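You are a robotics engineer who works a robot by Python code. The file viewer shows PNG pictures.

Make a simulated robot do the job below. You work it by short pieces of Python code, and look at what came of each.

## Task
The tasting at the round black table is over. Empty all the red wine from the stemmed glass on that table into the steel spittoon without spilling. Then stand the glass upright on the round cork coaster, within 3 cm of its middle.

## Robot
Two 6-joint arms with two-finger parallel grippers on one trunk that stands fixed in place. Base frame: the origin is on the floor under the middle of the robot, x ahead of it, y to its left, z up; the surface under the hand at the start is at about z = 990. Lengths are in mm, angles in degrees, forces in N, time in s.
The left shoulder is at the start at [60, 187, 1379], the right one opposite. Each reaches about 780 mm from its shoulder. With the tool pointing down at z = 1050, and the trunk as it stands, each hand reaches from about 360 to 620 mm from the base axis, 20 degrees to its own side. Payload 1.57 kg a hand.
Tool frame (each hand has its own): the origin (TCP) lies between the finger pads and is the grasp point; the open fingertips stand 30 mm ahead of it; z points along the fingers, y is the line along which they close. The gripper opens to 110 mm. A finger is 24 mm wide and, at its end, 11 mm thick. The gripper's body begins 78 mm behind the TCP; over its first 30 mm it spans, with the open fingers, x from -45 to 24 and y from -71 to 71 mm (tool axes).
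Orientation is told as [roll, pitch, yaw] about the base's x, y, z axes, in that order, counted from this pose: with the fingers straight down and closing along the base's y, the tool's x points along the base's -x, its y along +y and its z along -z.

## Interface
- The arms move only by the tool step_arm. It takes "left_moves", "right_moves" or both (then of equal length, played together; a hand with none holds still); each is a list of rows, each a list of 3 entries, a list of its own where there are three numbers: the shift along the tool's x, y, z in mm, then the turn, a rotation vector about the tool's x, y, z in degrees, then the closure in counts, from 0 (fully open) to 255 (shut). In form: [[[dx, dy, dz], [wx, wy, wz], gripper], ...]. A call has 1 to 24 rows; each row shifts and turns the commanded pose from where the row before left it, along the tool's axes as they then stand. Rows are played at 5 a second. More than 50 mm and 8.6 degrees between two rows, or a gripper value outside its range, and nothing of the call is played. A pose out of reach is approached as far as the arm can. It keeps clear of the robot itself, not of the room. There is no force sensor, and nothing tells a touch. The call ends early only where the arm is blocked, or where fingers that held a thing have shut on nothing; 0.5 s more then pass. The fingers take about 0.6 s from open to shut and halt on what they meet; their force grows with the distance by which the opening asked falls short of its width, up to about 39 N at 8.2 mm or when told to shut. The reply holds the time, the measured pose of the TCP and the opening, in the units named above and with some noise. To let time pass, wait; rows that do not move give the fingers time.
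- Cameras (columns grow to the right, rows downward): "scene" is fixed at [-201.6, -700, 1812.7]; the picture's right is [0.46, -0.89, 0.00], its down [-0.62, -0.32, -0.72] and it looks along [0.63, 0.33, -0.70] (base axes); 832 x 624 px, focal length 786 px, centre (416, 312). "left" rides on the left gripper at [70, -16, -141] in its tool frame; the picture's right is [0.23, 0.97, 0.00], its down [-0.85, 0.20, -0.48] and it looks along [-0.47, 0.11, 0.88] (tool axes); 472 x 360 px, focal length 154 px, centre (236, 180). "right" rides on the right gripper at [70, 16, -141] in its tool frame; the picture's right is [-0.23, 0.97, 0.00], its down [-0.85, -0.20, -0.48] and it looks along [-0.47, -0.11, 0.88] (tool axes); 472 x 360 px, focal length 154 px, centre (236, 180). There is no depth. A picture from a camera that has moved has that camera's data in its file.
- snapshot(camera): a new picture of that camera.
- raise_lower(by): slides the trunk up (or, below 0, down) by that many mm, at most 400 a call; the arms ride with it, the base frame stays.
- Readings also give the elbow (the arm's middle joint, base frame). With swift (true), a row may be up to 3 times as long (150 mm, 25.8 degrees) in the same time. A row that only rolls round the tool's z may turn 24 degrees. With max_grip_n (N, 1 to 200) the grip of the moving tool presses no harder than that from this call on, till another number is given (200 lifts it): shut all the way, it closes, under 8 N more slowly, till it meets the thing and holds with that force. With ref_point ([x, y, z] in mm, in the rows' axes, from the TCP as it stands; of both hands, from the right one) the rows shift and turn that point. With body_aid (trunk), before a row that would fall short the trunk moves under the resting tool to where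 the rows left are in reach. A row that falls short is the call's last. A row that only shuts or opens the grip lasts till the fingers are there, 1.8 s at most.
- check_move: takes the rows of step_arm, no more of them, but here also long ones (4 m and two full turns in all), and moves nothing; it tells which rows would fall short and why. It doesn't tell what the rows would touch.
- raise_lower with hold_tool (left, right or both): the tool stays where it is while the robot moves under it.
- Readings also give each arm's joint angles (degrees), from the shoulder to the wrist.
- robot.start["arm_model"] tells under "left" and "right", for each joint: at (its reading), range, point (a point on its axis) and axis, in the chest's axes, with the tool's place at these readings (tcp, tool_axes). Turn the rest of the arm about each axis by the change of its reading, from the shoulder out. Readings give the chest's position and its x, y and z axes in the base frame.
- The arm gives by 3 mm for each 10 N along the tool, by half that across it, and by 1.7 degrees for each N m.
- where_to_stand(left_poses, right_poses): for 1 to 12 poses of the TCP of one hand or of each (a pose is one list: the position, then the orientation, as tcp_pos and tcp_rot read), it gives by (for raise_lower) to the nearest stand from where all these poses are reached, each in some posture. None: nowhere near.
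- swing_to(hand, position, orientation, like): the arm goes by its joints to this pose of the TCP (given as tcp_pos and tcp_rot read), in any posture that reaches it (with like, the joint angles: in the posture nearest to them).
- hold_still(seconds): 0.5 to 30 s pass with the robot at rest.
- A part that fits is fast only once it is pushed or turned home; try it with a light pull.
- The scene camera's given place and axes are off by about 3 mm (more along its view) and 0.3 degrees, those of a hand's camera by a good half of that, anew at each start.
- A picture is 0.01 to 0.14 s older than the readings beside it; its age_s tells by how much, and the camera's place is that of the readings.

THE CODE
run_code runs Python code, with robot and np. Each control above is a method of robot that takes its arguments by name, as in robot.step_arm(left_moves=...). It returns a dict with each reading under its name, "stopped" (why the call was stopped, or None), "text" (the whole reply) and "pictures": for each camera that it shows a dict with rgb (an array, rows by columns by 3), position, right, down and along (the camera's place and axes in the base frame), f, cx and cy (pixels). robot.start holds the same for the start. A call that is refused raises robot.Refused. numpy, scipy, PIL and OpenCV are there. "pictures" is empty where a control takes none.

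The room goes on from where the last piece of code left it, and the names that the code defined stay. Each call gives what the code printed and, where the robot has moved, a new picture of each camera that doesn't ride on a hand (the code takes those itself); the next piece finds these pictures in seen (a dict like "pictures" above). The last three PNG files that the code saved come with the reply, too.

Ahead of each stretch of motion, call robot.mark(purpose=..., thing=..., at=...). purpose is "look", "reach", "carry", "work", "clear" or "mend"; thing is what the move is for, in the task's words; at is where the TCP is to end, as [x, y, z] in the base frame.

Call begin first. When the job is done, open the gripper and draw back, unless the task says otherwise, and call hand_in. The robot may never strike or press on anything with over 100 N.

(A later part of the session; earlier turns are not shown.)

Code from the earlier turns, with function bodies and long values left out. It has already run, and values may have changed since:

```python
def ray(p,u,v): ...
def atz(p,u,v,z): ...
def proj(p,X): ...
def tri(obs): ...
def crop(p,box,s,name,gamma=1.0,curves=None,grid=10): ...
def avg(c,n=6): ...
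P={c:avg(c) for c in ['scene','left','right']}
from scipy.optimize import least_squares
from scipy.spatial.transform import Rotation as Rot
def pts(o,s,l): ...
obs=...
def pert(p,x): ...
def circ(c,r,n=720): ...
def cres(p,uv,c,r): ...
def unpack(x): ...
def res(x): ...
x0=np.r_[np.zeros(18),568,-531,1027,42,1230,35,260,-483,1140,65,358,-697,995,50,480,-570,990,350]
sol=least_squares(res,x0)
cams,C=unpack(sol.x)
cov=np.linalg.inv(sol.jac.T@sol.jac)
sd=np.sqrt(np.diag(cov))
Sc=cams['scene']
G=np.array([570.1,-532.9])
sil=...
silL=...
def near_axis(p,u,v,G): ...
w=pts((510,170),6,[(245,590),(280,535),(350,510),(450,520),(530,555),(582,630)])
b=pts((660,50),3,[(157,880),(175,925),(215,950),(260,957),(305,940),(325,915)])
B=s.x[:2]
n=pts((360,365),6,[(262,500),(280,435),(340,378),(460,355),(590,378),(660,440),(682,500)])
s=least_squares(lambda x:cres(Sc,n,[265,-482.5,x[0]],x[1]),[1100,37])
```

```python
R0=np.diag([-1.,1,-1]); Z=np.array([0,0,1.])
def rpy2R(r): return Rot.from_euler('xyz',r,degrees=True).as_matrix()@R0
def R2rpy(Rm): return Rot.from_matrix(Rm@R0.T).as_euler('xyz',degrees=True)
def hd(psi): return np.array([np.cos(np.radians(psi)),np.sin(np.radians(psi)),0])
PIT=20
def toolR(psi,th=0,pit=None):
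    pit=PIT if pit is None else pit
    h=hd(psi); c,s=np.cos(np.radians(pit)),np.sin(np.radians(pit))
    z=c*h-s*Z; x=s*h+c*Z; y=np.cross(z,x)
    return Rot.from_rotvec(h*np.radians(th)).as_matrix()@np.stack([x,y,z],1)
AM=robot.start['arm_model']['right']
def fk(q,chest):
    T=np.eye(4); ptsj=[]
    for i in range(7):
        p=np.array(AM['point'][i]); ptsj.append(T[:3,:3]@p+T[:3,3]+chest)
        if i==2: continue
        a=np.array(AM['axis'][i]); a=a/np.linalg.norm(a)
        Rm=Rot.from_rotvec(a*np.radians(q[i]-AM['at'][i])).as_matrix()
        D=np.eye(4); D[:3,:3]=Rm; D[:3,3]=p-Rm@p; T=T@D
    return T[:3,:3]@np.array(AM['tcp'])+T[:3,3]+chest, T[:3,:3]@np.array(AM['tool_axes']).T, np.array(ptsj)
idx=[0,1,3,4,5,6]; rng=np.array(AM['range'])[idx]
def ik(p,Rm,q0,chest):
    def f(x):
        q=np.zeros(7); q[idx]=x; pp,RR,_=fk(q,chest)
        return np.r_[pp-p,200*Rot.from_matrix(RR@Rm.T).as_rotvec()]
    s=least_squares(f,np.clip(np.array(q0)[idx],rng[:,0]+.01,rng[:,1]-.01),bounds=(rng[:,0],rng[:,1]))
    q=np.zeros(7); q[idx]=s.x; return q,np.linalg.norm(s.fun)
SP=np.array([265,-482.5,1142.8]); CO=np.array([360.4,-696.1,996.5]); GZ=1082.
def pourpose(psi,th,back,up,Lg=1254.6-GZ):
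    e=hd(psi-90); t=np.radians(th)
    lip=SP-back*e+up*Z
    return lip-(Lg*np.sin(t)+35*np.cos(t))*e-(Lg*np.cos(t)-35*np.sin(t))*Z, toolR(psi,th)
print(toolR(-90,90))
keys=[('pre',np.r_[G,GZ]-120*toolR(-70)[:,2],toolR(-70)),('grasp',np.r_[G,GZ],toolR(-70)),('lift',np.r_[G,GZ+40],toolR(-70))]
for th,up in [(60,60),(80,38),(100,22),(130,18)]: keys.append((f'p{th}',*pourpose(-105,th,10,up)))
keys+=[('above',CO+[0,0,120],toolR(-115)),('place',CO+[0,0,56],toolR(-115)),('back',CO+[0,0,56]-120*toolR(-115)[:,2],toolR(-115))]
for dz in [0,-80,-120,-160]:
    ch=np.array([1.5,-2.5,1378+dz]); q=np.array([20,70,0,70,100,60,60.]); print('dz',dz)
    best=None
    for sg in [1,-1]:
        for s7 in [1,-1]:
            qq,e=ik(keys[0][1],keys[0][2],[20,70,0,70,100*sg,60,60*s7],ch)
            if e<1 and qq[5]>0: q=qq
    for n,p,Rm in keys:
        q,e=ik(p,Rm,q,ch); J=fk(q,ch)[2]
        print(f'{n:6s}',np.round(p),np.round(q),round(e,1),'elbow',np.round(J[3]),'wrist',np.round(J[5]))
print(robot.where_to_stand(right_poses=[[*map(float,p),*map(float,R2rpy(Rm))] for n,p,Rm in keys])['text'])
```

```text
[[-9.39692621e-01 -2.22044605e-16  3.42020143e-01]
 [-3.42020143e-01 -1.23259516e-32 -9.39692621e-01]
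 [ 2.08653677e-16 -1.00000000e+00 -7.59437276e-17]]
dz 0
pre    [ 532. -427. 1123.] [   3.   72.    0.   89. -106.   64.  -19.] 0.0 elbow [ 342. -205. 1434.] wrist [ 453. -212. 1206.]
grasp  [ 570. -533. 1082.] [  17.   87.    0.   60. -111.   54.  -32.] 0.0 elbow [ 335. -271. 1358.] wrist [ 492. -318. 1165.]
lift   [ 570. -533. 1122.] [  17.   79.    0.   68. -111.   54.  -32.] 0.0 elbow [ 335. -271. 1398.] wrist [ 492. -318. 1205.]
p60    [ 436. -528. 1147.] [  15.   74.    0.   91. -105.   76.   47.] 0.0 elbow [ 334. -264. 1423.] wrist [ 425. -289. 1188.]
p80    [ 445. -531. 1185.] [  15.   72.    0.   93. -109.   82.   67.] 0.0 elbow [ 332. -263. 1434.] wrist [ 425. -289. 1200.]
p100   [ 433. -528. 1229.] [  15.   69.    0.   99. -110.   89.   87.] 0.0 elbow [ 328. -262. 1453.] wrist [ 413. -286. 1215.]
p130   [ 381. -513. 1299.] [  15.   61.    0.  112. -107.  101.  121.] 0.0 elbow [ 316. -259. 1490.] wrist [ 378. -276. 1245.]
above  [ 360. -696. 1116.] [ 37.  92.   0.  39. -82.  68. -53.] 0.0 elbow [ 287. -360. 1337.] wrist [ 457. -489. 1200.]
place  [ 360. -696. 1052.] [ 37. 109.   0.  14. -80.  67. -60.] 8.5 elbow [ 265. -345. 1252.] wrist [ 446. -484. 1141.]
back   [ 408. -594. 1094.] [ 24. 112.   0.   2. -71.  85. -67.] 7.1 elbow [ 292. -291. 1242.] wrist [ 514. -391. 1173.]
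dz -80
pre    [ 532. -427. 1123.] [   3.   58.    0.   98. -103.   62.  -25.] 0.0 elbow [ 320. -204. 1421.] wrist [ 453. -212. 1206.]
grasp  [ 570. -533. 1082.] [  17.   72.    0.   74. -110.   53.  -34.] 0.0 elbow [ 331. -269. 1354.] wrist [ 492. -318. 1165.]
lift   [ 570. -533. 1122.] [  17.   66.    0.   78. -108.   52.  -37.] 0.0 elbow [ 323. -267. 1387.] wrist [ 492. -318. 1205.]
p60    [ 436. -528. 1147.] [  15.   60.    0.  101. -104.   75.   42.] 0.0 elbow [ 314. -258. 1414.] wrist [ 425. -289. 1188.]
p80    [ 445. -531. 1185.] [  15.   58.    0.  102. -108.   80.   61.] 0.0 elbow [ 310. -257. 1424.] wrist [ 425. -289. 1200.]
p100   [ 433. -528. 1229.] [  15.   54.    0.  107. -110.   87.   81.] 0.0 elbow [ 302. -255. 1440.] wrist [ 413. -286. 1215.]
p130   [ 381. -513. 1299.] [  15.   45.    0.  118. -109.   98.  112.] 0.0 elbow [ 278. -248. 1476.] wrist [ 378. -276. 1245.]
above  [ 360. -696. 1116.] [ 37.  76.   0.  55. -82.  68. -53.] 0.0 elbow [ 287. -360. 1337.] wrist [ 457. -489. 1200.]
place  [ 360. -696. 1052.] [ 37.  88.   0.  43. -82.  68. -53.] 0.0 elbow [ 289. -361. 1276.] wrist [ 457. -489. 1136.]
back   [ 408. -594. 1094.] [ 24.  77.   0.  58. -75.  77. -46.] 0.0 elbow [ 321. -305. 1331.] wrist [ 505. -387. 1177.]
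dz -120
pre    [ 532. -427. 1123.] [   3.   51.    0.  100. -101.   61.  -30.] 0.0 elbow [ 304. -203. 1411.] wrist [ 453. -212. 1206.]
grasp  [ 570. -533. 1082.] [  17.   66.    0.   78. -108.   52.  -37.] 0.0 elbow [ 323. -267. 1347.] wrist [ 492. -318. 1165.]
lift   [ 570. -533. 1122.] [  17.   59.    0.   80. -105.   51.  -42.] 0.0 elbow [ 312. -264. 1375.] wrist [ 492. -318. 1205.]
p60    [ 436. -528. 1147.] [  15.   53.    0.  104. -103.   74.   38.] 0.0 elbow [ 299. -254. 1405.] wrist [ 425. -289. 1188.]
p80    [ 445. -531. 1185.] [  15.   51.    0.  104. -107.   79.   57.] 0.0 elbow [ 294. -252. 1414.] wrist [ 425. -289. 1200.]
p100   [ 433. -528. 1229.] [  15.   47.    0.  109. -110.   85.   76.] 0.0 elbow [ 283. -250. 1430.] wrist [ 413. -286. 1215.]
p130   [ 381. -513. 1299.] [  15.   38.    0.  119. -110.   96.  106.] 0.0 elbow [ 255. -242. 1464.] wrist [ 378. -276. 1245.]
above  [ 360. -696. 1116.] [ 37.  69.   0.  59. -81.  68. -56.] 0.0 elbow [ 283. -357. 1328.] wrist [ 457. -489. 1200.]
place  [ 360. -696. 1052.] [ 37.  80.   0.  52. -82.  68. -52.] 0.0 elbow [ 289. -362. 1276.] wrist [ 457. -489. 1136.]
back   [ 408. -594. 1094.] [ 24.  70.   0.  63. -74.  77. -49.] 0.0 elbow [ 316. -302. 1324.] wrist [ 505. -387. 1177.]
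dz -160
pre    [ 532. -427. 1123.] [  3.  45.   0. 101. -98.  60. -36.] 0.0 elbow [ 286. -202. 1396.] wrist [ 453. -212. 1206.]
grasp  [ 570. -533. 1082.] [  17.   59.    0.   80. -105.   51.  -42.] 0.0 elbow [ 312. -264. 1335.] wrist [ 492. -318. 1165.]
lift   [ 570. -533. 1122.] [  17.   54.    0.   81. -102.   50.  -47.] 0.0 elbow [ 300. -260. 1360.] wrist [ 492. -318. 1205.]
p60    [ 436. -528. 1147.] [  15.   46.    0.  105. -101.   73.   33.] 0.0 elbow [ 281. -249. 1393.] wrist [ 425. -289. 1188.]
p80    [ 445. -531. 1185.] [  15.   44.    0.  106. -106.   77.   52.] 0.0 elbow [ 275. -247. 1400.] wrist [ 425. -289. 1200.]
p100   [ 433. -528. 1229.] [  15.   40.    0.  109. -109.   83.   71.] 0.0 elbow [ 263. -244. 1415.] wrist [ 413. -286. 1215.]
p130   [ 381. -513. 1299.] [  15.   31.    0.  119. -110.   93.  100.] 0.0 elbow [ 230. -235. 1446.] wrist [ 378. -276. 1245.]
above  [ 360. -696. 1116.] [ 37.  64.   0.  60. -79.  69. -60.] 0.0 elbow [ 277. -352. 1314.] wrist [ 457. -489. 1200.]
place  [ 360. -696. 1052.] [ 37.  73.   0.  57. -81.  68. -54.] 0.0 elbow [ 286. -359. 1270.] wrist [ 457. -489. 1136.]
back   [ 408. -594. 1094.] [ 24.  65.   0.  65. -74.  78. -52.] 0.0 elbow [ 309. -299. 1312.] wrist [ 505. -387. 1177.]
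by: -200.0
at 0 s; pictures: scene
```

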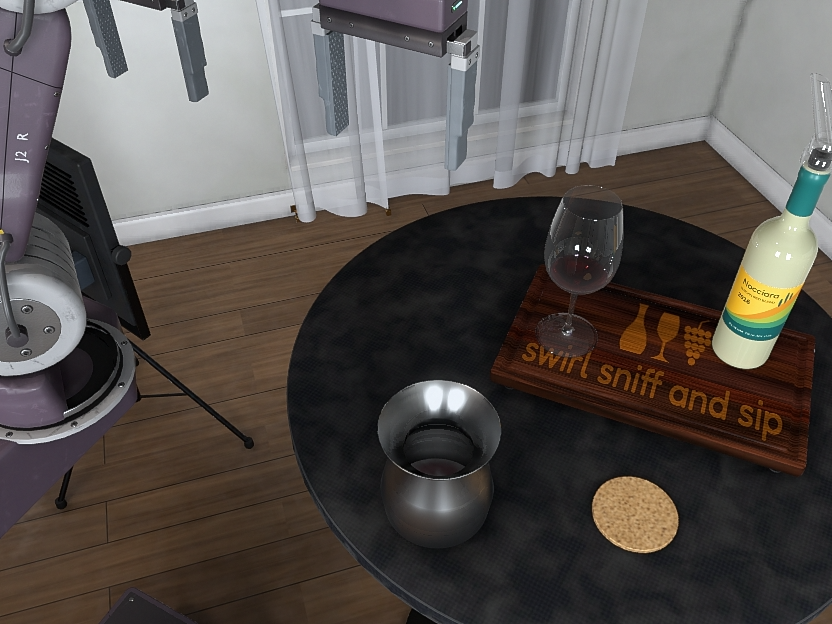

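```python
from scipy.spatial.transform import Slerp
from scipy.interpolate import PchipInterpolator, CubicSpline
def box(x0,x1,y0,y1,z0,z1,st=8):
    g=np.meshgrid(*[np.linspace(a,b,max(2,int((b-a)/st)+1)) for a,b in [(x0,x1),(y0,y1),(z0,z1)]]); return np.stack([a.ravel() for a in g],1)
def handpts(gap):
    return {'fing':np.vstack([box(-12,12,gap/2,gap/2+16,-78,30),box(-12,12,-gap/2-16,-gap/2,-78,30)]),
            'body':np.vstack([box(-45,24,-71,71,-108,-78),box(-50,40,-80,80,-175,-108),box(-55,55,-55,55,-295,-175,12)]),
            'cam':box(45,95,-15,45,-175,-130)}
gz=[1026,1029,1036,1045,1100,1110,1118,1124,1132,1140,1148,1156,1166,1180,1200,1220,1240,1255]
gr=[43,43,12,4,4,6,18,26,33,38,43,46,48,48.5,47,43.5,39,35.5]
def revd(X,c,zs,rs):
    zz=np.arange(zs[0],zs[-1]+.1,2.); rr=np.interp(zz,zs,rs); r=np.linalg.norm(X[:,:2]-c[:2],axis=1)
    return np.sqrt(np.maximum(r[:,None]-rr,0)**2+(X[:,2,None]-zz)**2).min()
def trayd(X):
    o=np.array([464,-465.8]); a=np.array([231,18.5]); a=a/np.linalg.norm(a); b=np.array([a[1],-a[0]])
    u=(X[:,:2]-o)@a; v=(X[:,:2]-o)@b
    return np.sqrt(np.maximum(np.maximum(-u,u-232),0)**2+np.maximum(np.maximum(-v,v-395),0)**2+np.maximum(X[:,2]-1028,0)**2).min()
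def clear(X,glass=True):
    d={'spit':revd(X,SP,[990,1040,1100,1143],[55,68,42,66]),'bottle':revd(X,B,[1026,1220,1260,1440],[38,38,20,40]),'tray':trayd(X),'table':X[:,2].min()-990}
    if glass: d['glass']=revd(X,G,gz,gr)
    return {k:int(v) for k,v in d.items()}
def rows_from(p0,Rm0,poses,grip):
    rows=[]; p,Rm=np.array(p0,float),Rm0
    gs=np.broadcast_to(grip,len(poses))
    for (p1,R1),g in zip(poses,gs):
        rows.append([[float(v) for v in Rm.T@(p1-p)],[float(v) for v in np.degrees(Rot.from_matrix(Rm.T@R1).as_rotvec())],int(round(g))]); p,Rm=p1,R1
    return rows
def rowmax(rows): return round(max(np.linalg.norm(r[0]) for r in rows),1),round(max(np.linalg.norm(r[1]) for r in rows),1)
DZ=-110; ch=np.array([1.5,-2.5,1378+DZ]); PSI0=-60
ps=np.array(robot.start['right_tcp_pos'])+[0,0,DZ]; Rs=rpy2R(robot.start['right_tcp_rot'])
Rg=toolR(PSI0); pg=np.r_[G,GZ]; pre=pg-85*Rg[:,2]
def trap(n,a=0.2):
    t=np.linspace(0,1,1001); v=np.minimum(1,np.minimum(t,1-t)/a); s=np.cumsum(v); s=(s-s[0])/(s[-1]-s[0]); return np.interp(np.arange(1,n+1)/n,t,s)
def bez(Ps,s):
    Ps=[np.array(p,float) for p in Ps]
    while len(Ps)>1: Ps=[a*(1-s)+b*s for a,b in zip(Ps,Ps[1:])]
    return Ps[0]
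def approach(ps,Rs):
    sl=Slerp([0,1],Rot.from_matrix([Rs,Rg]))
    return [(bez([ps,ps+[70,-50,-70],pre-55*Rg[:,2]+[0,0,10],pre],s),sl(min(1,s)).as_matrix()) for s in trap(22)]
ap=approach(ps,Rs); q=np.array(robot.start['right_joint angles'])
for p,Rm in ap:
    q,e=ik(p,Rm,q,ch); X=np.vstack(list(handpts(110).values()))@Rm.T+p
    print(np.round(p),np.round(q),round(e,1),np.round(fk(q,ch)[2][5]),clear(X))
rows=rows_from(ps,Rs,ap,0); print(rowmax(rows))
print(robot.check_move(right_moves=rows)['text'])
kp=ap[3::3]+[(pg,Rg),(pg+[0,0,40],Rg)]+[pourpose(-105,th,10,up) for th,up in [(60,60),(80,38),(100,22),(130,18),(60,60)]]+[(CO+[0,0,120],toolR(-115)),(CO+[0,0,56],toolR(-115)),(CO+[0,0,56]-120*toolR(-115)[:,2],toolR(-115))]
print(robot.check_move(right_moves=rows_from(ps,Rs,kp,0))['text'])
```

```text
[ 339. -398. 1340.] [ 37.  14.   0.  74.  -1.  93. -37.] 0.0 [ 341. -396. 1583.] {'spit': 168, 'bottle': 339, 'tray': 304, 'table': 319, 'glass': 200}
[ 343. -400. 1336.] [ 35.  14.   0.  74.  -2.  92. -38.] 0.0 [ 348. -393. 1579.] {'spit': 166, 'bottle': 335, 'tray': 299, 'table': 313, 'glass': 192}
[ 350. -405. 1329.] [ 34.  16.   0.  74.  -5.  90. -40.] 0.0 [ 360. -387. 1571.] {'spit': 161, 'bottle': 328, 'tray': 290, 'table': 303, 'glass': 180}
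[ 360. -410. 1318.] [ 31.  17.   0.  75.  -8.  88. -41.] 0.0 [ 376. -377. 1558.] {'spit': 156, 'bottle': 322, 'tray': 278, 'table': 288, 'glass': 163}
[ 373. -415. 1304.] [ 28.  19.   0.  76. -13.  84. -43.] 0.0 [ 394. -364. 1541.] {'spit': 142, 'bottle': 318, 'tray': 263, 'table': 270, 'glass': 142}
[ 386. -420. 1289.] [ 25.  21.   0.  78. -18.  80. -44.] 0.0 [ 410. -350. 1520.] {'spit': 126, 'bottle': 317, 'tray': 247, 'table': 251, 'glass': 121}
[ 399. -423. 1274.] [ 22.  23.   0.  80. -23.  76. -45.] 0.0 [ 425. -335. 1498.] {'spit': 110, 'bottle': 302, 'tray': 231, 'table': 233, 'glass': 100}
[ 412. -426. 1258.] [ 19.  24.   0.  82. -28.  72. -45.] 0.0 [ 437. -319. 1475.] {'spit': 96, 'bottle': 290, 'tray': 211, 'table': 215, 'glass': 80}
[ 425. -429. 1242.] [ 17.  27.   0.  85. -34.  68. -45.] 0.0 [ 447. -304. 1450.] {'spit': 84, 'bottle': 280, 'tray': 190, 'table': 198, 'glass': 61}
[ 438. -430. 1226.] [ 14.  29.   0.  87. -40.  65. -44.] 0.0 [ 454. -290. 1424.] {'spit': 76, 'bottle': 270, 'tray': 170, 'table': 181, 'glass': 45}
[ 451. -432. 1211.] [ 12.  31.   0.  90. -46.  61. -42.] 0.0 [ 460. -276. 1397.] {'spit': 72, 'bottle': 262, 'tray': 151, 'table': 166, 'glass': 32}
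[ 463. -434. 1195.] [ 11.  34.   0.  92. -53.  58. -40.] 0.0 [ 463. -265. 1370.] {'spit': 73, 'bottle': 257, 'tray': 132, 'table': 152, 'glass': 22}
[ 474. -436. 1181.] [  9.  36.   0.  94. -61.  56. -37.] 0.0 [ 463. -255. 1343.] {'spit': 79, 'bottle': 254, 'tray': 115, 'table': 139, 'glass': 13}
[ 485. -438. 1167.] [  8.  39.   0.  96. -69.  54. -34.] 0.0 [ 462. -248. 1317.] {'spit': 88, 'bottle': 253, 'tray': 99, 'table': 128, 'glass': 10}
[ 495. -440. 1154.] [  8.  41.   0.  98. -78.  53. -31.] 0.0 [ 458. -243. 1291.] {'spit': 97, 'bottle': 254, 'tray': 86, 'table': 118, 'glass': 12}
[ 505. -443. 1142.] [  8.  44.   0. 100. -87.  53. -27.] 0.0 [ 452. -242. 1267.] {'spit': 104, 'bottle': 255, 'tray': 75, 'table': 110, 'glass': 19}
[ 513. -447. 1132.] [  8.  46.   0. 102. -97.  53. -24.] 0.0 [ 445. -243. 1245.] {'spit': 109, 'bottle': 257, 'tray': 67, 'table': 104, 'glass': 25}
[ 520. -452. 1123.] [   9.   49.    0.  104. -106.   54.  -21.] 0.0 [ 436. -248. 1225.] {'spit': 107, 'bottle': 257, 'tray': 63, 'table': 101, 'glass': 33}
[ 525. -457. 1117.] [  10.   50.    0.  106. -114.   55.  -19.] 0.0 [ 428. -254. 1210.] {'spit': 101, 'bottle': 255, 'tray': 61, 'table': 99, 'glass': 38}
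[ 528. -460. 1113.] [  11.   51.    0.  107. -120.   56.  -18.] 0.0 [ 421. -260. 1201.] {'spit': 97, 'bottle': 246, 'tray': 61, 'table': 99, 'glass': 42}
[ 530. -463. 1112.] [  12.   52.    0.  108. -123.   57.  -18.] 0.0 [ 417. -265. 1196.] {'spit': 94, 'bottle': 241, 'tray': 61, 'table': 99, 'glass': 43}
[ 530. -464. 1111.] [  12.   52.    0.  108. -124.   57.  -18.] 0.0 [ 416. -266. 1194.] {'spit': 93, 'bottle': 240, 'tray': 61, 'table': 99, 'glass': 44}
(np.float64(20.7), np.float64(7.5))
every row is in reach
every row is in reach
at 0 s; pictures: scene
```

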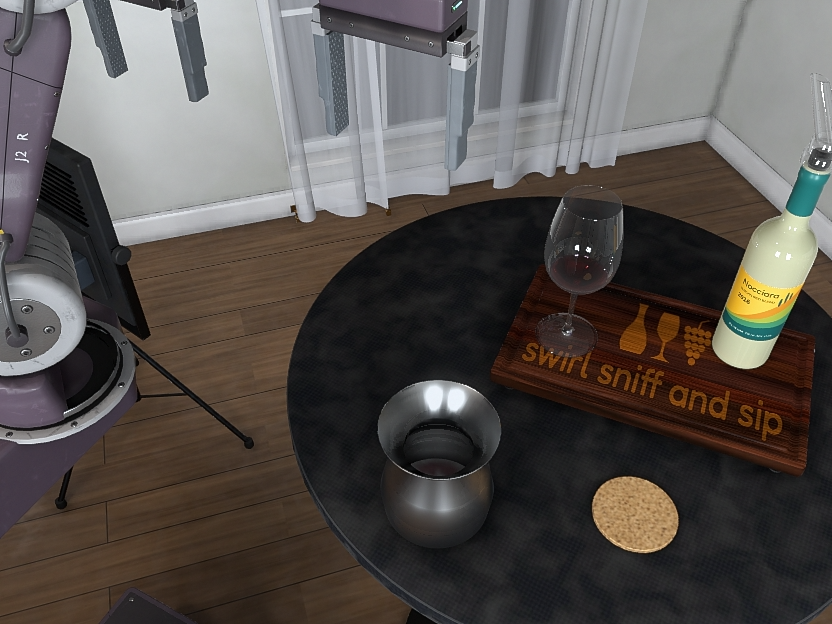

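```python
pre=pg-90*hd(PSI0)+15*Z
def approach(ps,Rs):
    sl=Slerp([0,1],Rot.from_matrix([Rs,Rg]))
    return [(bez([ps,ps+[50,-15,-90],pre+[-55,35,15],pre],s),sl(min(1,s)).as_matrix()) for s in trap(22)]
ap=approach(ps,Rs); q=np.array(robot.start['right_joint angles'])
gaps=np.interp(np.arange(22),[0,11],[105,50])
LH=np.vstack(list(handpts(110).values()))*[1,-1,1]@rpy2R(robot.start['left_tcp_rot']).T+np.array(robot.start['left_tcp_pos'])+[0,0,DZ]
def segd(X,a,b):
    t=np.clip((X-a)@(b-a)/((b-a)@(b-a)),0,1); return np.linalg.norm(X-a-t[:,None]*(b-a),axis=1).min()
for (p,Rm),g in zip(ap+[(pre+(pg-pre)*s,Rg) for s in [.25,.5,.75,1]],list(gaps)+[50]*4):
    q,e=ik(p,Rm,q,ch); X=np.vstack(list(handpts(g).values()))@Rm.T+p; J=fk(q,ch)[2]
    print(np.round(p),np.round(q),round(e,1),clear(X),int(min(segd(LH,J[3],J[4]),segd(LH,J[4],J[5]))))
print({k:clear(v@Rg.T+pg) for k,v in handpts(50).items()})
for psi in [-105,-110,-115,-120]:
    print(psi,{k:clear(v@toolR(psi).T+CO+[0,0,56],False) for k,v in handpts(50).items()})
```

```text
[ 339. -397. 1340.] [ 37.  13.   0.  74.  -1.  92. -37.] 0.0 {'spit': 168, 'bottle': 340, 'tray': 303, 'table': 319, 'glass': 201} 246
[ 342. -398. 1334.] [ 35.  14.   0.  75.  -2.  91. -38.] 0.0 {'spit': 164, 'bottle': 338, 'tray': 298, 'table': 312, 'glass': 196} 241
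[ 347. -399. 1325.] [ 33.  14.   0.  77.  -5.  89. -39.] 0.0 {'spit': 157, 'bottle': 335, 'tray': 288, 'table': 300, 'glass': 187} 235
[ 354. -401. 1312.] [ 30.  15.   0.  79.  -9.  85. -40.] 0.0 {'spit': 148, 'bottle': 333, 'tray': 275, 'table': 284, 'glass': 174} 224
[ 364. -404. 1295.] [ 27.  16.   0.  82. -13.  81. -41.] 0.0 {'spit': 135, 'bottle': 333, 'tray': 257, 'table': 264, 'glass': 158} 212
[ 374. -406. 1278.] [ 24.  17.   0.  85. -18.  77. -42.] 0.0 {'spit': 118, 'bottle': 338, 'tray': 238, 'table': 244, 'glass': 143} 198
[ 385. -408. 1260.] [ 21.  19.   0.  89. -23.  72. -42.] 0.0 {'spit': 102, 'bottle': 337, 'tray': 219, 'table': 224, 'glass': 128} 179
[ 396. -411. 1242.] [ 18.  21.   0.  91. -29.  68. -41.] 0.0 {'spit': 87, 'bottle': 330, 'tray': 199, 'table': 206, 'glass': 114} 162
[ 407. -413. 1225.] [ 15.  23.   0.  94. -35.  64. -40.] 0.0 {'spit': 76, 'bottle': 323, 'tray': 180, 'table': 188, 'glass': 101} 146
[ 418. -416. 1208.] [ 13.  26.   0.  97. -42.  61. -38.] 0.0 {'spit': 70, 'bottle': 315, 'tray': 162, 'table': 171, 'glass': 90} 133
[ 430. -418. 1191.] [ 11.  29.   0.  99. -49.  58. -35.] 0.0 {'spit': 70, 'bottle': 308, 'tray': 142, 'table': 156, 'glass': 80} 123
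[ 441. -421. 1175.] [ 10.  32.   0. 101. -57.  55. -33.] 0.0 {'spit': 77, 'bottle': 301, 'tray': 122, 'table': 142, 'glass': 72} 115
[ 453. -424. 1160.] [  8.  35.   0. 102. -65.  54. -29.] 0.0 {'spit': 86, 'bottle': 293, 'tray': 104, 'table': 128, 'glass': 60} 109
[ 464. -428. 1146.] [  7.  38.   0. 104. -73.  53. -26.] 0.0 {'spit': 97, 'bottle': 286, 'tray': 88, 'table': 116, 'glass': 51} 105
[ 475. -432. 1133.] [  7.  41.   0. 105. -82.  52. -23.] 0.0 {'spit': 100, 'bottle': 280, 'tray': 73, 'table': 105, 'glass': 45} 102
[ 486. -436. 1122.] [  7.  44.   0. 106. -91.  53. -20.] 0.0 {'spit': 98, 'bottle': 275, 'tray': 60, 'table': 97, 'glass': 43} 102
[ 497. -440. 1113.] [   7.   47.    0.  107. -100.   54.  -17.] 0.0 {'spit': 98, 'bottle': 270, 'tray': 53, 'table': 91, 'glass': 43} 104
[ 507. -445. 1105.] [   8.   50.    0.  108. -109.   56.  -16.] 0.0 {'spit': 96, 'bottle': 266, 'tray': 49, 'table': 87, 'glass': 45} 109
[ 515. -449. 1101.] [   9.   52.    0.  108. -116.   57.  -15.] 0.0 {'spit': 95, 'bottle': 262, 'tray': 47, 'table': 85, 'glass': 45} 115
[ 521. -452. 1098.] [  10.   53.    0.  109. -121.   58.  -15.] 0.0 {'spit': 94, 'bottle': 255, 'tray': 47, 'table': 85, 'glass': 45} 120
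[ 524. -454. 1097.] [  11.   54.    0.  109. -124.   59.  -15.] 0.0 {'spit': 93, 'bottle': 251, 'tray': 47, 'table': 85, 'glass': 44} 123
[ 525. -455. 1097.] [  11.   54.    0.  109. -125.   59.  -15.] 0.0 {'spit': 93, 'bottle': 249, 'tray': 47, 'table': 85, 'glass': 44} 124
[ 536. -474. 1093.] [  14.   56.    0.  104. -126.   57.  -17.] 0.0 {'spit': 93, 'bottle': 227, 'tray': 43, 'table': 81, 'glass': 34} 137
[ 548. -494. 1090.] [  16.   58.    0.   99. -127.   55.  -19.] 0.0 {'spit': 93, 'bottle': 204, 'tray': 39, 'table': 77, 'glass': 24} 148
[ 559. -513. 1086.] [  18.   61.    0.   94. -128.   52.  -22.] 0.0 {'spit': 93, 'bottle': 182, 'tray': 36, 'table': 74, 'glass': 21} 158
[ 570. -533. 1082.] [  20.   63.    0.   88. -128.   49.  -24.] 0.0 {'spit': 96, 'bottle': 159, 'tray': 32, 'table': 70, 'glass': 21} 169
{'fing': {'spit': 170, 'bottle': 159, 'tray': 32, 'table': 70, 'glass': 21}, 'body': {'spit': 96, 'bottle': 257, 'tray': 38, 'table': 76, 'glass': 27}, 'cam': {'spit': 140, 'bottle': 281, 'tray': 140, 'table': 178, 'glass': 44}}
-105 {'fing': {'spit': 85, 'bottle': 217, 'tray': 69, 'table': 40}, 'body': {'spit': 7, 'bottle': 187, 'tray': 15, 'table': 46}, 'cam': {'spit': 43, 'bottle': 251, 'tray': 132, 'table': 149}}
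-110 {'fing': {'spit': 88, 'bottle': 214, 'tray': 65, 'table': 40}, 'body': {'spit': 18, 'bottle': 178, 'tray': 14, 'table': 46}, 'cam': {'spit': 55, 'bottle': 243, 'tray': 128, 'table': 149}}
-115 {'fing': {'spit': 91, 'bottle': 208, 'tray': 62, 'table': 40}, 'body': {'spit': 31, 'bottle': 170, 'tray': 14, 'table': 46}, 'cam': {'spit': 67, 'bottle': 235, 'tray': 124, 'table': 149}}
-120 {'fing': {'spit': 96, 'bottle': 202, 'tray': 59, 'table': 40}, 'body': {'spit': 42, 'bottle': 162, 'tray': 14, 'table': 46}, 'cam': {'spit': 79, 'bottle': 227, 'tray': 121, 'table': 149}}
at 0 s; pictures: none, as the robot has not moved
```

```python
PIT=22; Rg=toolR(PSI0)
def pose(r): return np.array(r['right_tcp_pos'],float),rpy2R(r['right_tcp_rot'])
def cnt(gap): return 255*(1-np.asarray(gap)/110)
robot.mark(purpose='reach',thing='stemmed glass',at=[float(v) for v in pg])
r=robot.raise_lower(by=DZ); print(r['text'])
ps,Rs=pose(r); ap=approach(ps,Rs); rows=rows_from(ps,Rs,ap,cnt(gaps)); print(rowmax(rows))
c=robot.check_move(right_moves=rows)['text']; print(c)
if 'every row' in c:
    r=robot.step_arm(right_moves=rows); print(r['text'],pre,R2rpy(Rg))
    R1=avg('right'); S1=avg('scene'); L1=avg('left')
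    crop(R1,(0,0,472,360),3,'a.png',0.8,curves=[circ([*G,1028.3],42.7,40),circ([*G,1254.6],35,40),np.array([[*G,z] for z in range(1030,1120,10)])],grid=20)
    crop(L1,(0,0,472,360),2,'b.png',0.8,grid=20)
```

```text
t: 2.0
left_tcp_pos: [404.5, -42.5, 1279.8]
left_tcp_rot: [0.1, 0.2, -0.1]
left_finger_gap: 110.0
left_joint angles: [-33.5, 27.0, 0.0, 67.2, 0.0, 85.9, 33.5]
left_elbow: [195.3, 98.4, 1509.3]
right_tcp_pos: [337.2, -395.8, 1341.8]
right_tcp_rot: [0.1, 0.1, 0.0]
right_finger_gap: 110.0
right_joint angles: [37.0, 12.7, 0.0, 74.8, 0.0, 92.6, -37.0]
right_elbow: [138.1, -246.2, 1539.4]
trunk travel left (down, up): [-797.0, 193.0]
chest position: [1.0, -1.5, 1268.8]
chest axes: [[1.0, 0.0, -0.0008], [0.0, 1.0, 0.0011], [0.0008, -0.0011, 1.0]]
(np.float64(21.0), np.float64(7.4))
every row is in reach
t: 7.7
left_tcp_pos: [405.4, -43.1, 1281.5]
left_tcp_rot: [0.1, 0.2, -0.1]
left_finger_gap: 110.0
left_joint angles: [-33.6, 26.9, 0.0, 67.3, 0.0, 85.8, 33.7]
left_elbow: [192.3, 100.9, 1510.4]
right_tcp_pos: [523.3, -455.1, 1097.9]
right_tcp_rot: [-0.1, 68.0, 119.9]
right_finger_gap: 50.0
right_joint angles: [11.5, 52.2, 0.0, 109.8, -124.1, 57.1, -15.9]
right_elbow: [299.9, -239.1, 1418.4]
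right joints allow a turn about the tool's z of: [180.0, -150.0]
trunk travel left (down, up): [-797.0, 193.0]
chest position: [1.3, -2.4, 1269.2]
chest axes: [[1.0, 0.0, -0.0015], [0.0, 1.0, 0.001], [0.0015, -0.001, 1.0]] [ 525.1        -454.95771366 1097.        ] [1.27222187e-14 6.80000000e+01 1.20000000e+02]
at 8 s; pictures: scene, a.png, b.png
```

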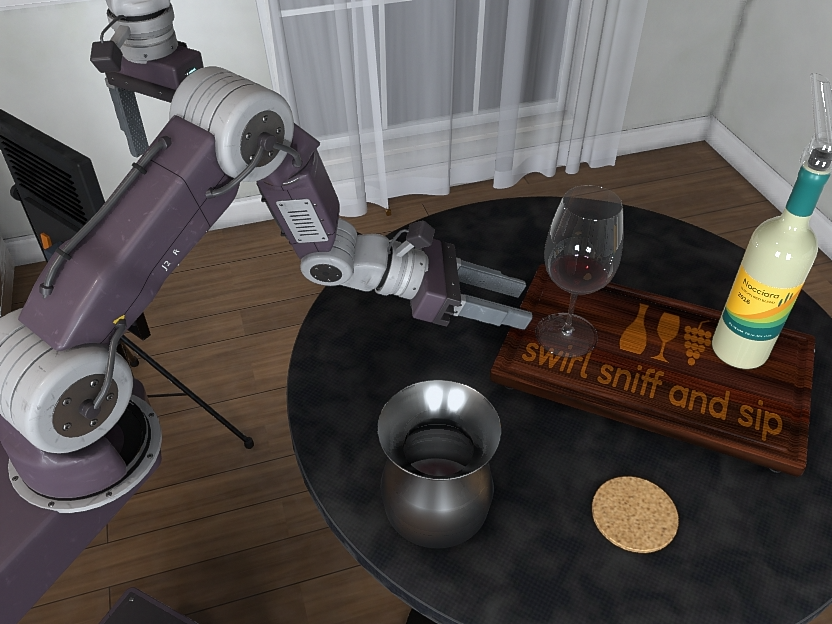

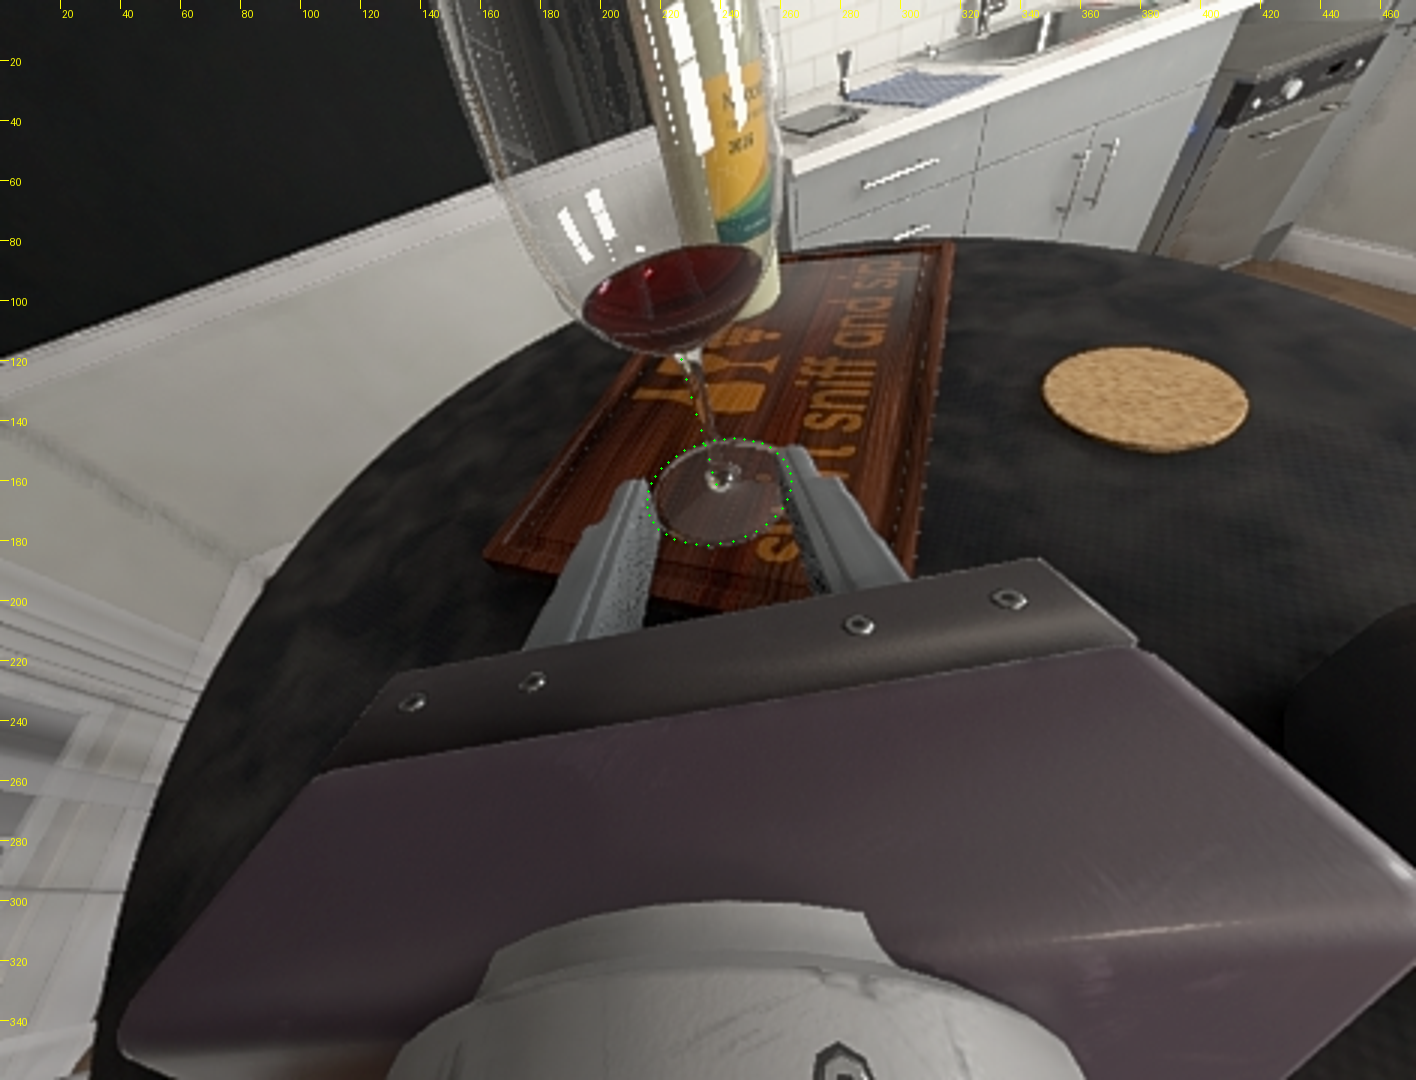

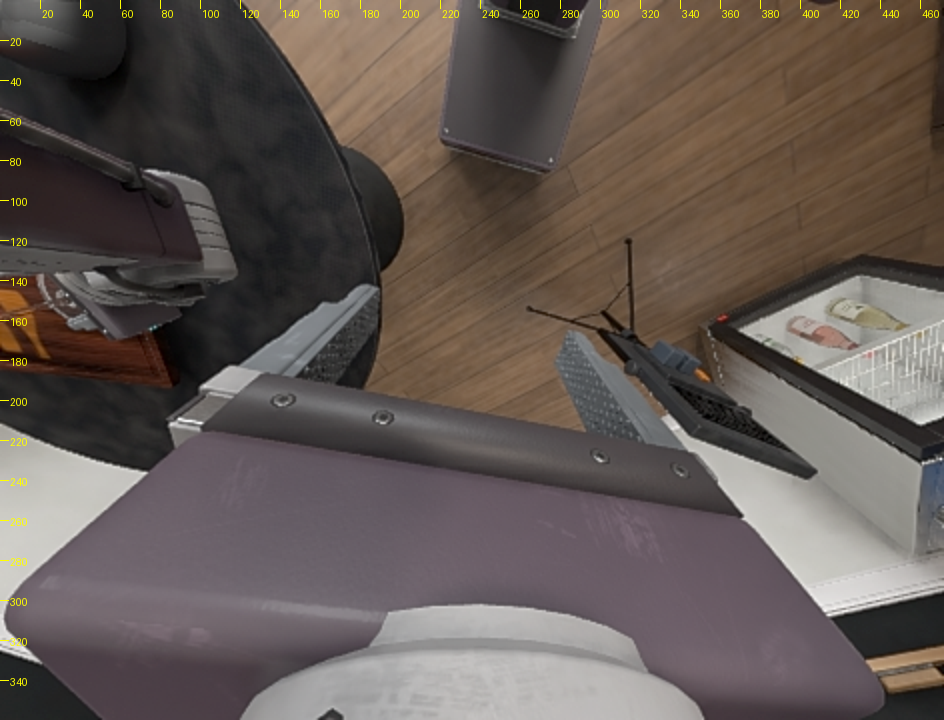

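```python
p1,Rm1=pose(r)
tips=np.array([[12,25,30],[12,-25,30],[-12,25,30],[-12,-25,30]])@Rm1.T+p1
crop(R1,(170,70,290,200),8,'a.png',0.7,curves=[tips])
crop(R1,(335,100,430,165),8,'b.png',0.8,curves=[circ(CO,49.8,40)])
S1c=pert(S1,sol.x[:6])
crop(S1c,(290,200,560,350),5,'c.png',0.7,curves=[tips,np.array([[x,y,z] for x in (-45,24) for y in (-71,71) for z in (-78,-108)])@Rm1.T+p1],grid=20)
print(R1['position'],Rm1.T@(R1['position']-p1))
```

```text
[ 455.9 -372.2 1215.4] [  69.43666277   16.85669256 -141.83025693]
at 8 s; pictures: a.png, b.png, c.png
```

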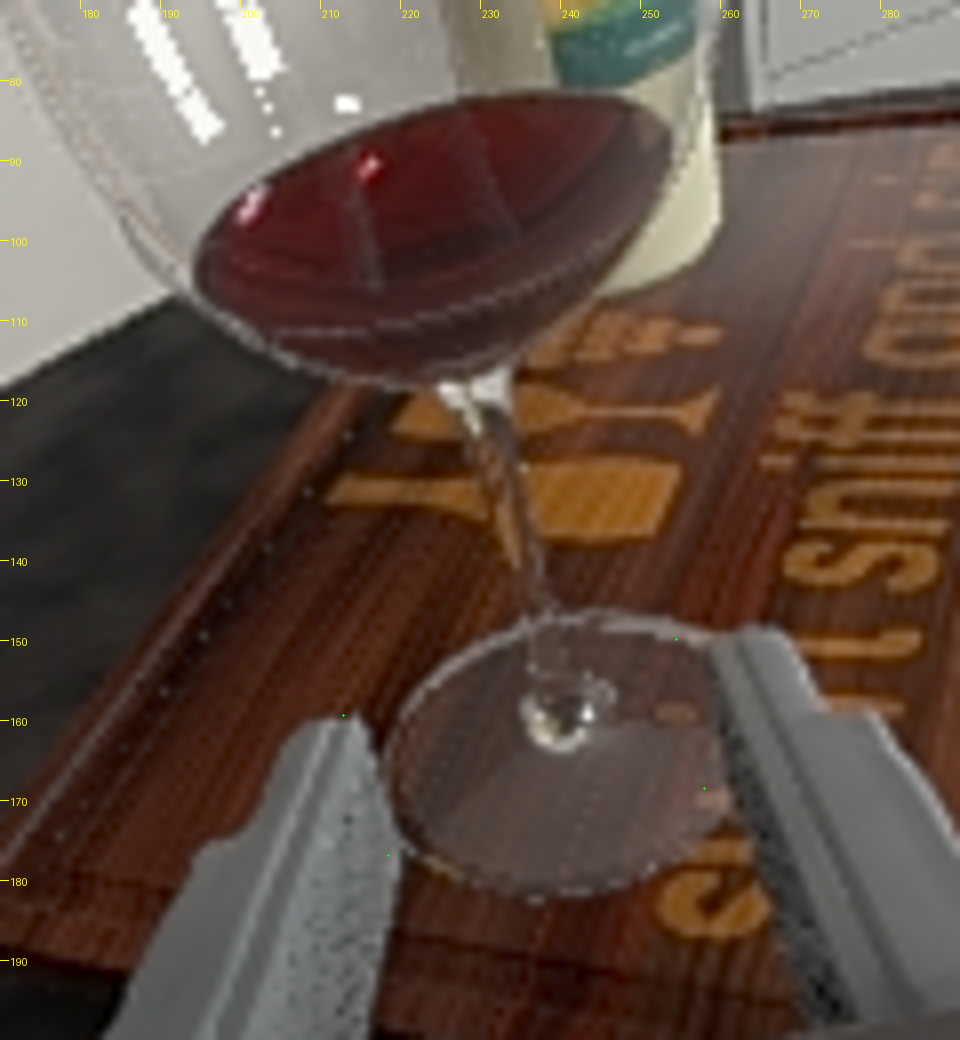

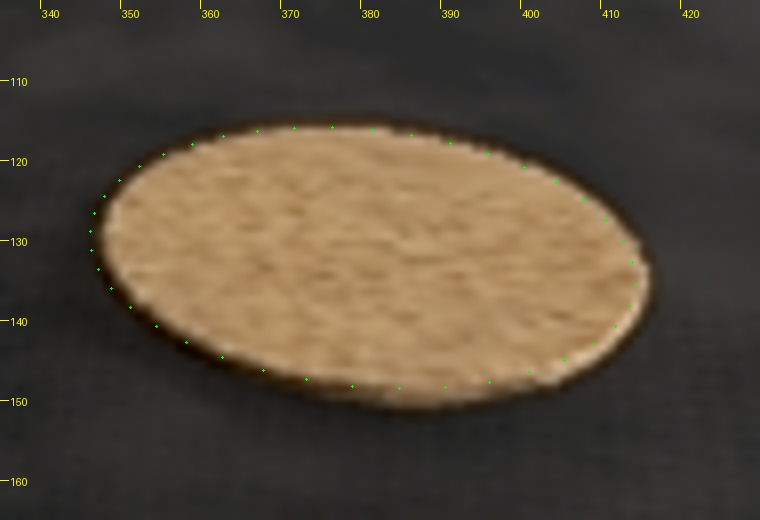

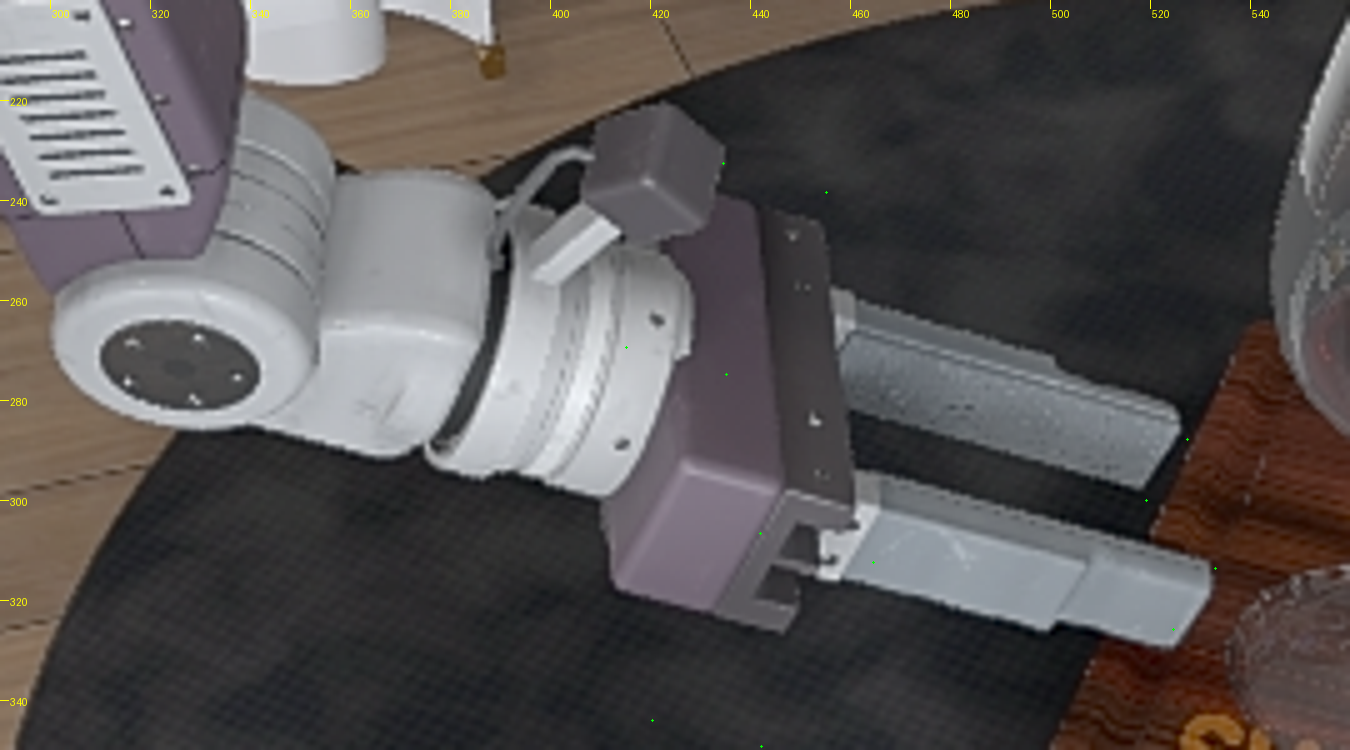

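```python
rr=[robot.snapshot(camera='right') for i in range(8)]
print([x['right_tcp_pos'] for x in rr] if 'right_tcp_pos' in rr[0] else rr[0].keys())
def camR(p): return np.stack([p['right'],p['down'],p['along']],1)
Rct=rpy2R(robot.start['right_tcp_rot']).T@camR(P['right']); print(Rct, Rm1.T@camR(R1))
Rct=(Rct+Rm1.T@camR(R1))/2
TC=dict(R1); TC.update(position=np.array([70,16,-141.]),right=Rct[:,0],down=Rct[:,1],along=Rct[:,2])
def atx(p,u,v,x):
    o,d=ray(p,u,v); return o+d*(x-o[0])/d[0]
for uv in pts((0,0),3,[(413,703),(533,681),(858,624),(1008,598),(397,672),(1041,557)]): print('rail',atx(TC,*uv,24))
for uv in pts((170,70),8,[(358,715),(712,643),(303,722),(780,630),(197,848),(876,712)]): print('tip',atx(TC,*uv,12))
print('tcp from cam',R1['position']-Rm1@np.array([70,16,-141.]))
```

```text
dict_keys(['stopped', 'text', 'taken', 'pictures'])
[[-2.27796337e-01 -8.55167571e-01 -4.65534135e-01]
 [ 9.73702527e-01 -2.00365962e-01 -1.08433263e-01]
 [-5.98153179e-04 -4.78043708e-01  8.78400914e-01]] [[-0.22895233 -0.85579538 -0.46390848]
 [ 0.97341919 -0.20061066 -0.1104712 ]
 [ 0.00155539 -0.47689702  0.87890678]]
rail [ 24.         -43.39789814 -88.37543517]
rail [ 24.         -22.79931438 -88.26005206]
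rail [ 24.          27.26409751 -88.52063188]
rail [ 24.          47.75246897 -88.68914742]
rail [ 24.         -52.05612573 -79.53999302]
rail [ 24.          56.69191756 -81.02201251]
tip [ 12.         -23.46433315  30.50757413]
tip [12.         28.90614292 27.35906888]
tip [ 12.         -32.38462063  32.91934016]
tip [12.         38.34951551 26.44627491]
tip [ 12.         -39.63337908  -5.44502756]
tip [12.         43.08639203 -8.32247412]
tcp from cam [ 522.06784054 -454.67869634 1097.68814194]
at 8 s; pictures: none, as the robot has not moved
```

```python
obs['foot'].append(('R1',pts((170,70),8,[(600,610),(520,622),(450,660),(400,715),(383,775),(400,835),(460,882),(537,900),(610,888),(660,865),(715,822),(680,622)])))
obs['coaster'].append(('R1',pts((335,100),8,[(340,124),(230,137),(150,168),(104,230),(130,295),(220,352),(330,380),(430,387),(540,374),(620,330),(648,275),(610,205),(520,158),(430,133)])))
obs['wine']=[('scene',w),('R1',pts((170,70),8,[(196,268),(240,198),(330,137),(430,103),(540,91),(630,102),(669,140),(630,215),(530,283),(420,322),(320,333),(235,316)]))]
stem1=pts((170,70),8,[(478,385),(497,455),(515,530),(532,600),(548,670)])
sym=[(pts((0,0),3,[(413,703),(1008,598)]),24),(pts((0,0),3,[(533,681),(858,624)]),24),(pts((170,70),8,[(358,715),(712,643)]),12),(pts((170,70),8,[(303,722),(780,630)]),12),(pts((170,70),8,[(197,848),(876,712)]),12)]
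Rst=rpy2R(robot.start['right_tcp_rot'])
def pertT(p,x,Rm): return pert(p,np.r_[Rm@x[:3],Rm@x[3:6]])
def unpack2(x):
    cams={'scene':pert(P['scene'],x[:6]),'left':pert(P['left'],x[6:12]),'right':pertT(P['right'],x[12:18],Rst),'R1':pertT(R1,x[12:18],Rm1)}
    y=x[18:]
    C={'foot':(y[0:3],y[3]),'rim':([y[0],y[1],y[4]],y[5]),'spit':(y[6:9],y[9]),'coaster':(y[10:13],y[13]),'table':(y[14:17],y[17]),'wine':([y[0],y[1],y[18]],y[19])}
    return cams,C
def res2(x):
    cams,C=unpack2(x); r=[]
    for k,l in obs.items():
        for c,uv in l: r+=list(cres(cams[c],uv,*C[k])/(1.2 if k=='table' else 0.6))
    a=proj(cams['R1'],[*x[18:20],1040]); b=proj(cams['R1'],[*x[18:20],1110])-a; b/=np.linalg.norm(b)
    r+=[((u-a[0])*b[1]-(v-a[1])*b[0])/0.6 for u,v in stem1]
    T=pert(TC,x[12:18])
    for uv,xx in sym: r.append((atx(T,*uv[0],xx)[1]+atx(T,*uv[1],xx)[1])/2/0.5)
    r+=list(x[:18]/np.array([3,3,3,.3,.3,.3]+[2,2,2,.2,.2,.2]*2))
    return np.array(r)
sol2=least_squares(res2,np.r_[sol.x,1142,36]); cams2,C2=unpack2(sol2.x)
print(np.round(sol2.x[:18],2)); cov=np.linalg.inv(sol2.jac.T@sol2.jac); sd=np.sqrt(np.diag(cov))
for k in C2: print(k,np.round(C2[k][0],1),round(C2[k][1],1))
print(np.round(sd[18:],1), np.sqrt(np.mean(sol2.fun**2)), 'sd dz',np.sqrt(cov[20,20]+cov[30,30]-2*cov[20,30]))
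G2=sol2.x[18:20]
for uv in pts((170,70),8,[(440,390),(512,372),(468,450),(523,450),(487,520),(537,520),(517,610),(553,600),(527,680),(575,670)]): print(near_axis(cams2['R1'],*uv,G2))
```

```text
[-0.28  1.14  2.52  0.03  0.13 -0.13 -1.05  0.47 -0.4  -0.08 -0.   -0.01
  0.1  -2.43  0.74  0.1  -0.11 -0.14]
foot [ 569.3 -533.4 1026.9] 42.8
rim [ 569.3 -533.4 1253.7] 34.9
spit [ 264.3 -483.4 1141.3] 65.9
coaster [ 360.3 -697.3  995.7] 49.9
table [ 553.4 -561.4  987.4] 405.8
wine [ 569.3 -533.4 1141.3] 36.3
[1.1 1.1 1.7 0.3 1.3 0.3 0.8 0.9 1.5 0.2 0.8 1.4 1.7 0.2 2.3 1.6 2.8 1.9
 1.3 0.3] 0.666026199707923 sd dz 0.7371426646327048
(np.float64(1112.2), np.float64(5.8))
(np.float64(1111.7), np.float64(6.5))
(np.float64(1100.2), np.float64(4.0))
(np.float64(1097.3), np.float64(5.2))
(np.float64(1085.7), np.float64(4.2))
(np.float64(1082.8), np.float64(4.7))
(np.float64(1064.2), np.float64(3.4))
(np.float64(1064.2), np.float64(4.0))
(np.float64(1046.4), np.float64(5.3))
(np.float64(1045.5), np.float64(4.9))
at 8 s; pictures: none, as the robot has not moved
```

```python
G=G2.copy(); GZ=1077.5; pg=np.r_[G,GZ]; SP=np.array(C2['spit'][0]); CO=np.array(C2['coaster'][0])
def now(n=6):
    p=avg('right',n); M=camR(p)@Rct.T; U,_,V=np.linalg.svd(M); M=U@V
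    return p['position']-M@np.array([70,16,-141.]),M,p
pc,Rc,_=now(); print(pc,R2rpy(Rc))
def line(pa,Ra,pb,Rb,n,a=0.3):
    sl=Slerp([0,1],Rot.from_matrix([Ra,Rb])); return [(pa+(pb-pa)*s,sl(min(1,s)).as_matrix()) for s in trap(n,a)]
robot.mark(purpose='reach',thing='stemmed glass',at=[float(v) for v in pg])
r=robot.step_arm(right_moves=rows_from(pc,Rc,line(pc,Rc,pg,Rg,8),cnt(np.linspace(47,26,8)))); print(r['text'])
pc,Rc,R2=now(); print(pc,R2rpy(Rc))
R2c=pertT(R2,sol2.x[12:18],Rc)
crop(R2c,(150,90,330,260),6,'a.png',0.7,curves=[circ([*G,1026.9],42.8,40),np.array([[*G,z] for z in range(1030,1120,10)]),circ([*G,1141.3],36.3,40)])
```

```text
[ 522.25636798 -454.67574822 1097.79224777] [ -0.23543177  68.04911204 119.8077951 ]
t: 9.5
left_tcp_pos: [405.4, -43.2, 1281.6]
left_tcp_rot: [0.1, 0.2, -0.1]
left_finger_gap: 110.0
left_joint angles: [-33.6, 26.8, 0.0, 67.5, 0.0, 85.7, 33.6]
left_elbow: [191.4, 101.1, 1508.7]
right_tcp_pos: [570.1, -533.1, 1078.9]
right_tcp_rot: [-0.1, 67.6, 119.8]
right_finger_gap: 26.0
right_joint angles: [20.7, 62.5, 0.0, 87.3, -126.1, 46.7, -25.9]
right_elbow: [313.7, -282.2, 1372.4]
right joints allow a turn about the tool's z of: [190.0, -140.0]
trunk travel left (down, up): [-797.0, 193.0]
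chest position: [1.5, -2.8, 1269.2]
chest axes: [[1.0, 0.0, -0.0016], [0.0, 1.0, 0.0013], [0.0016, -0.0013, 1.0]]
[ 570.25760473 -533.45453274 1076.60742797] [-7.80111406e-02  6.76818551e+01  1.19802467e+02]
at 10 s; pictures: scene, a.png
```

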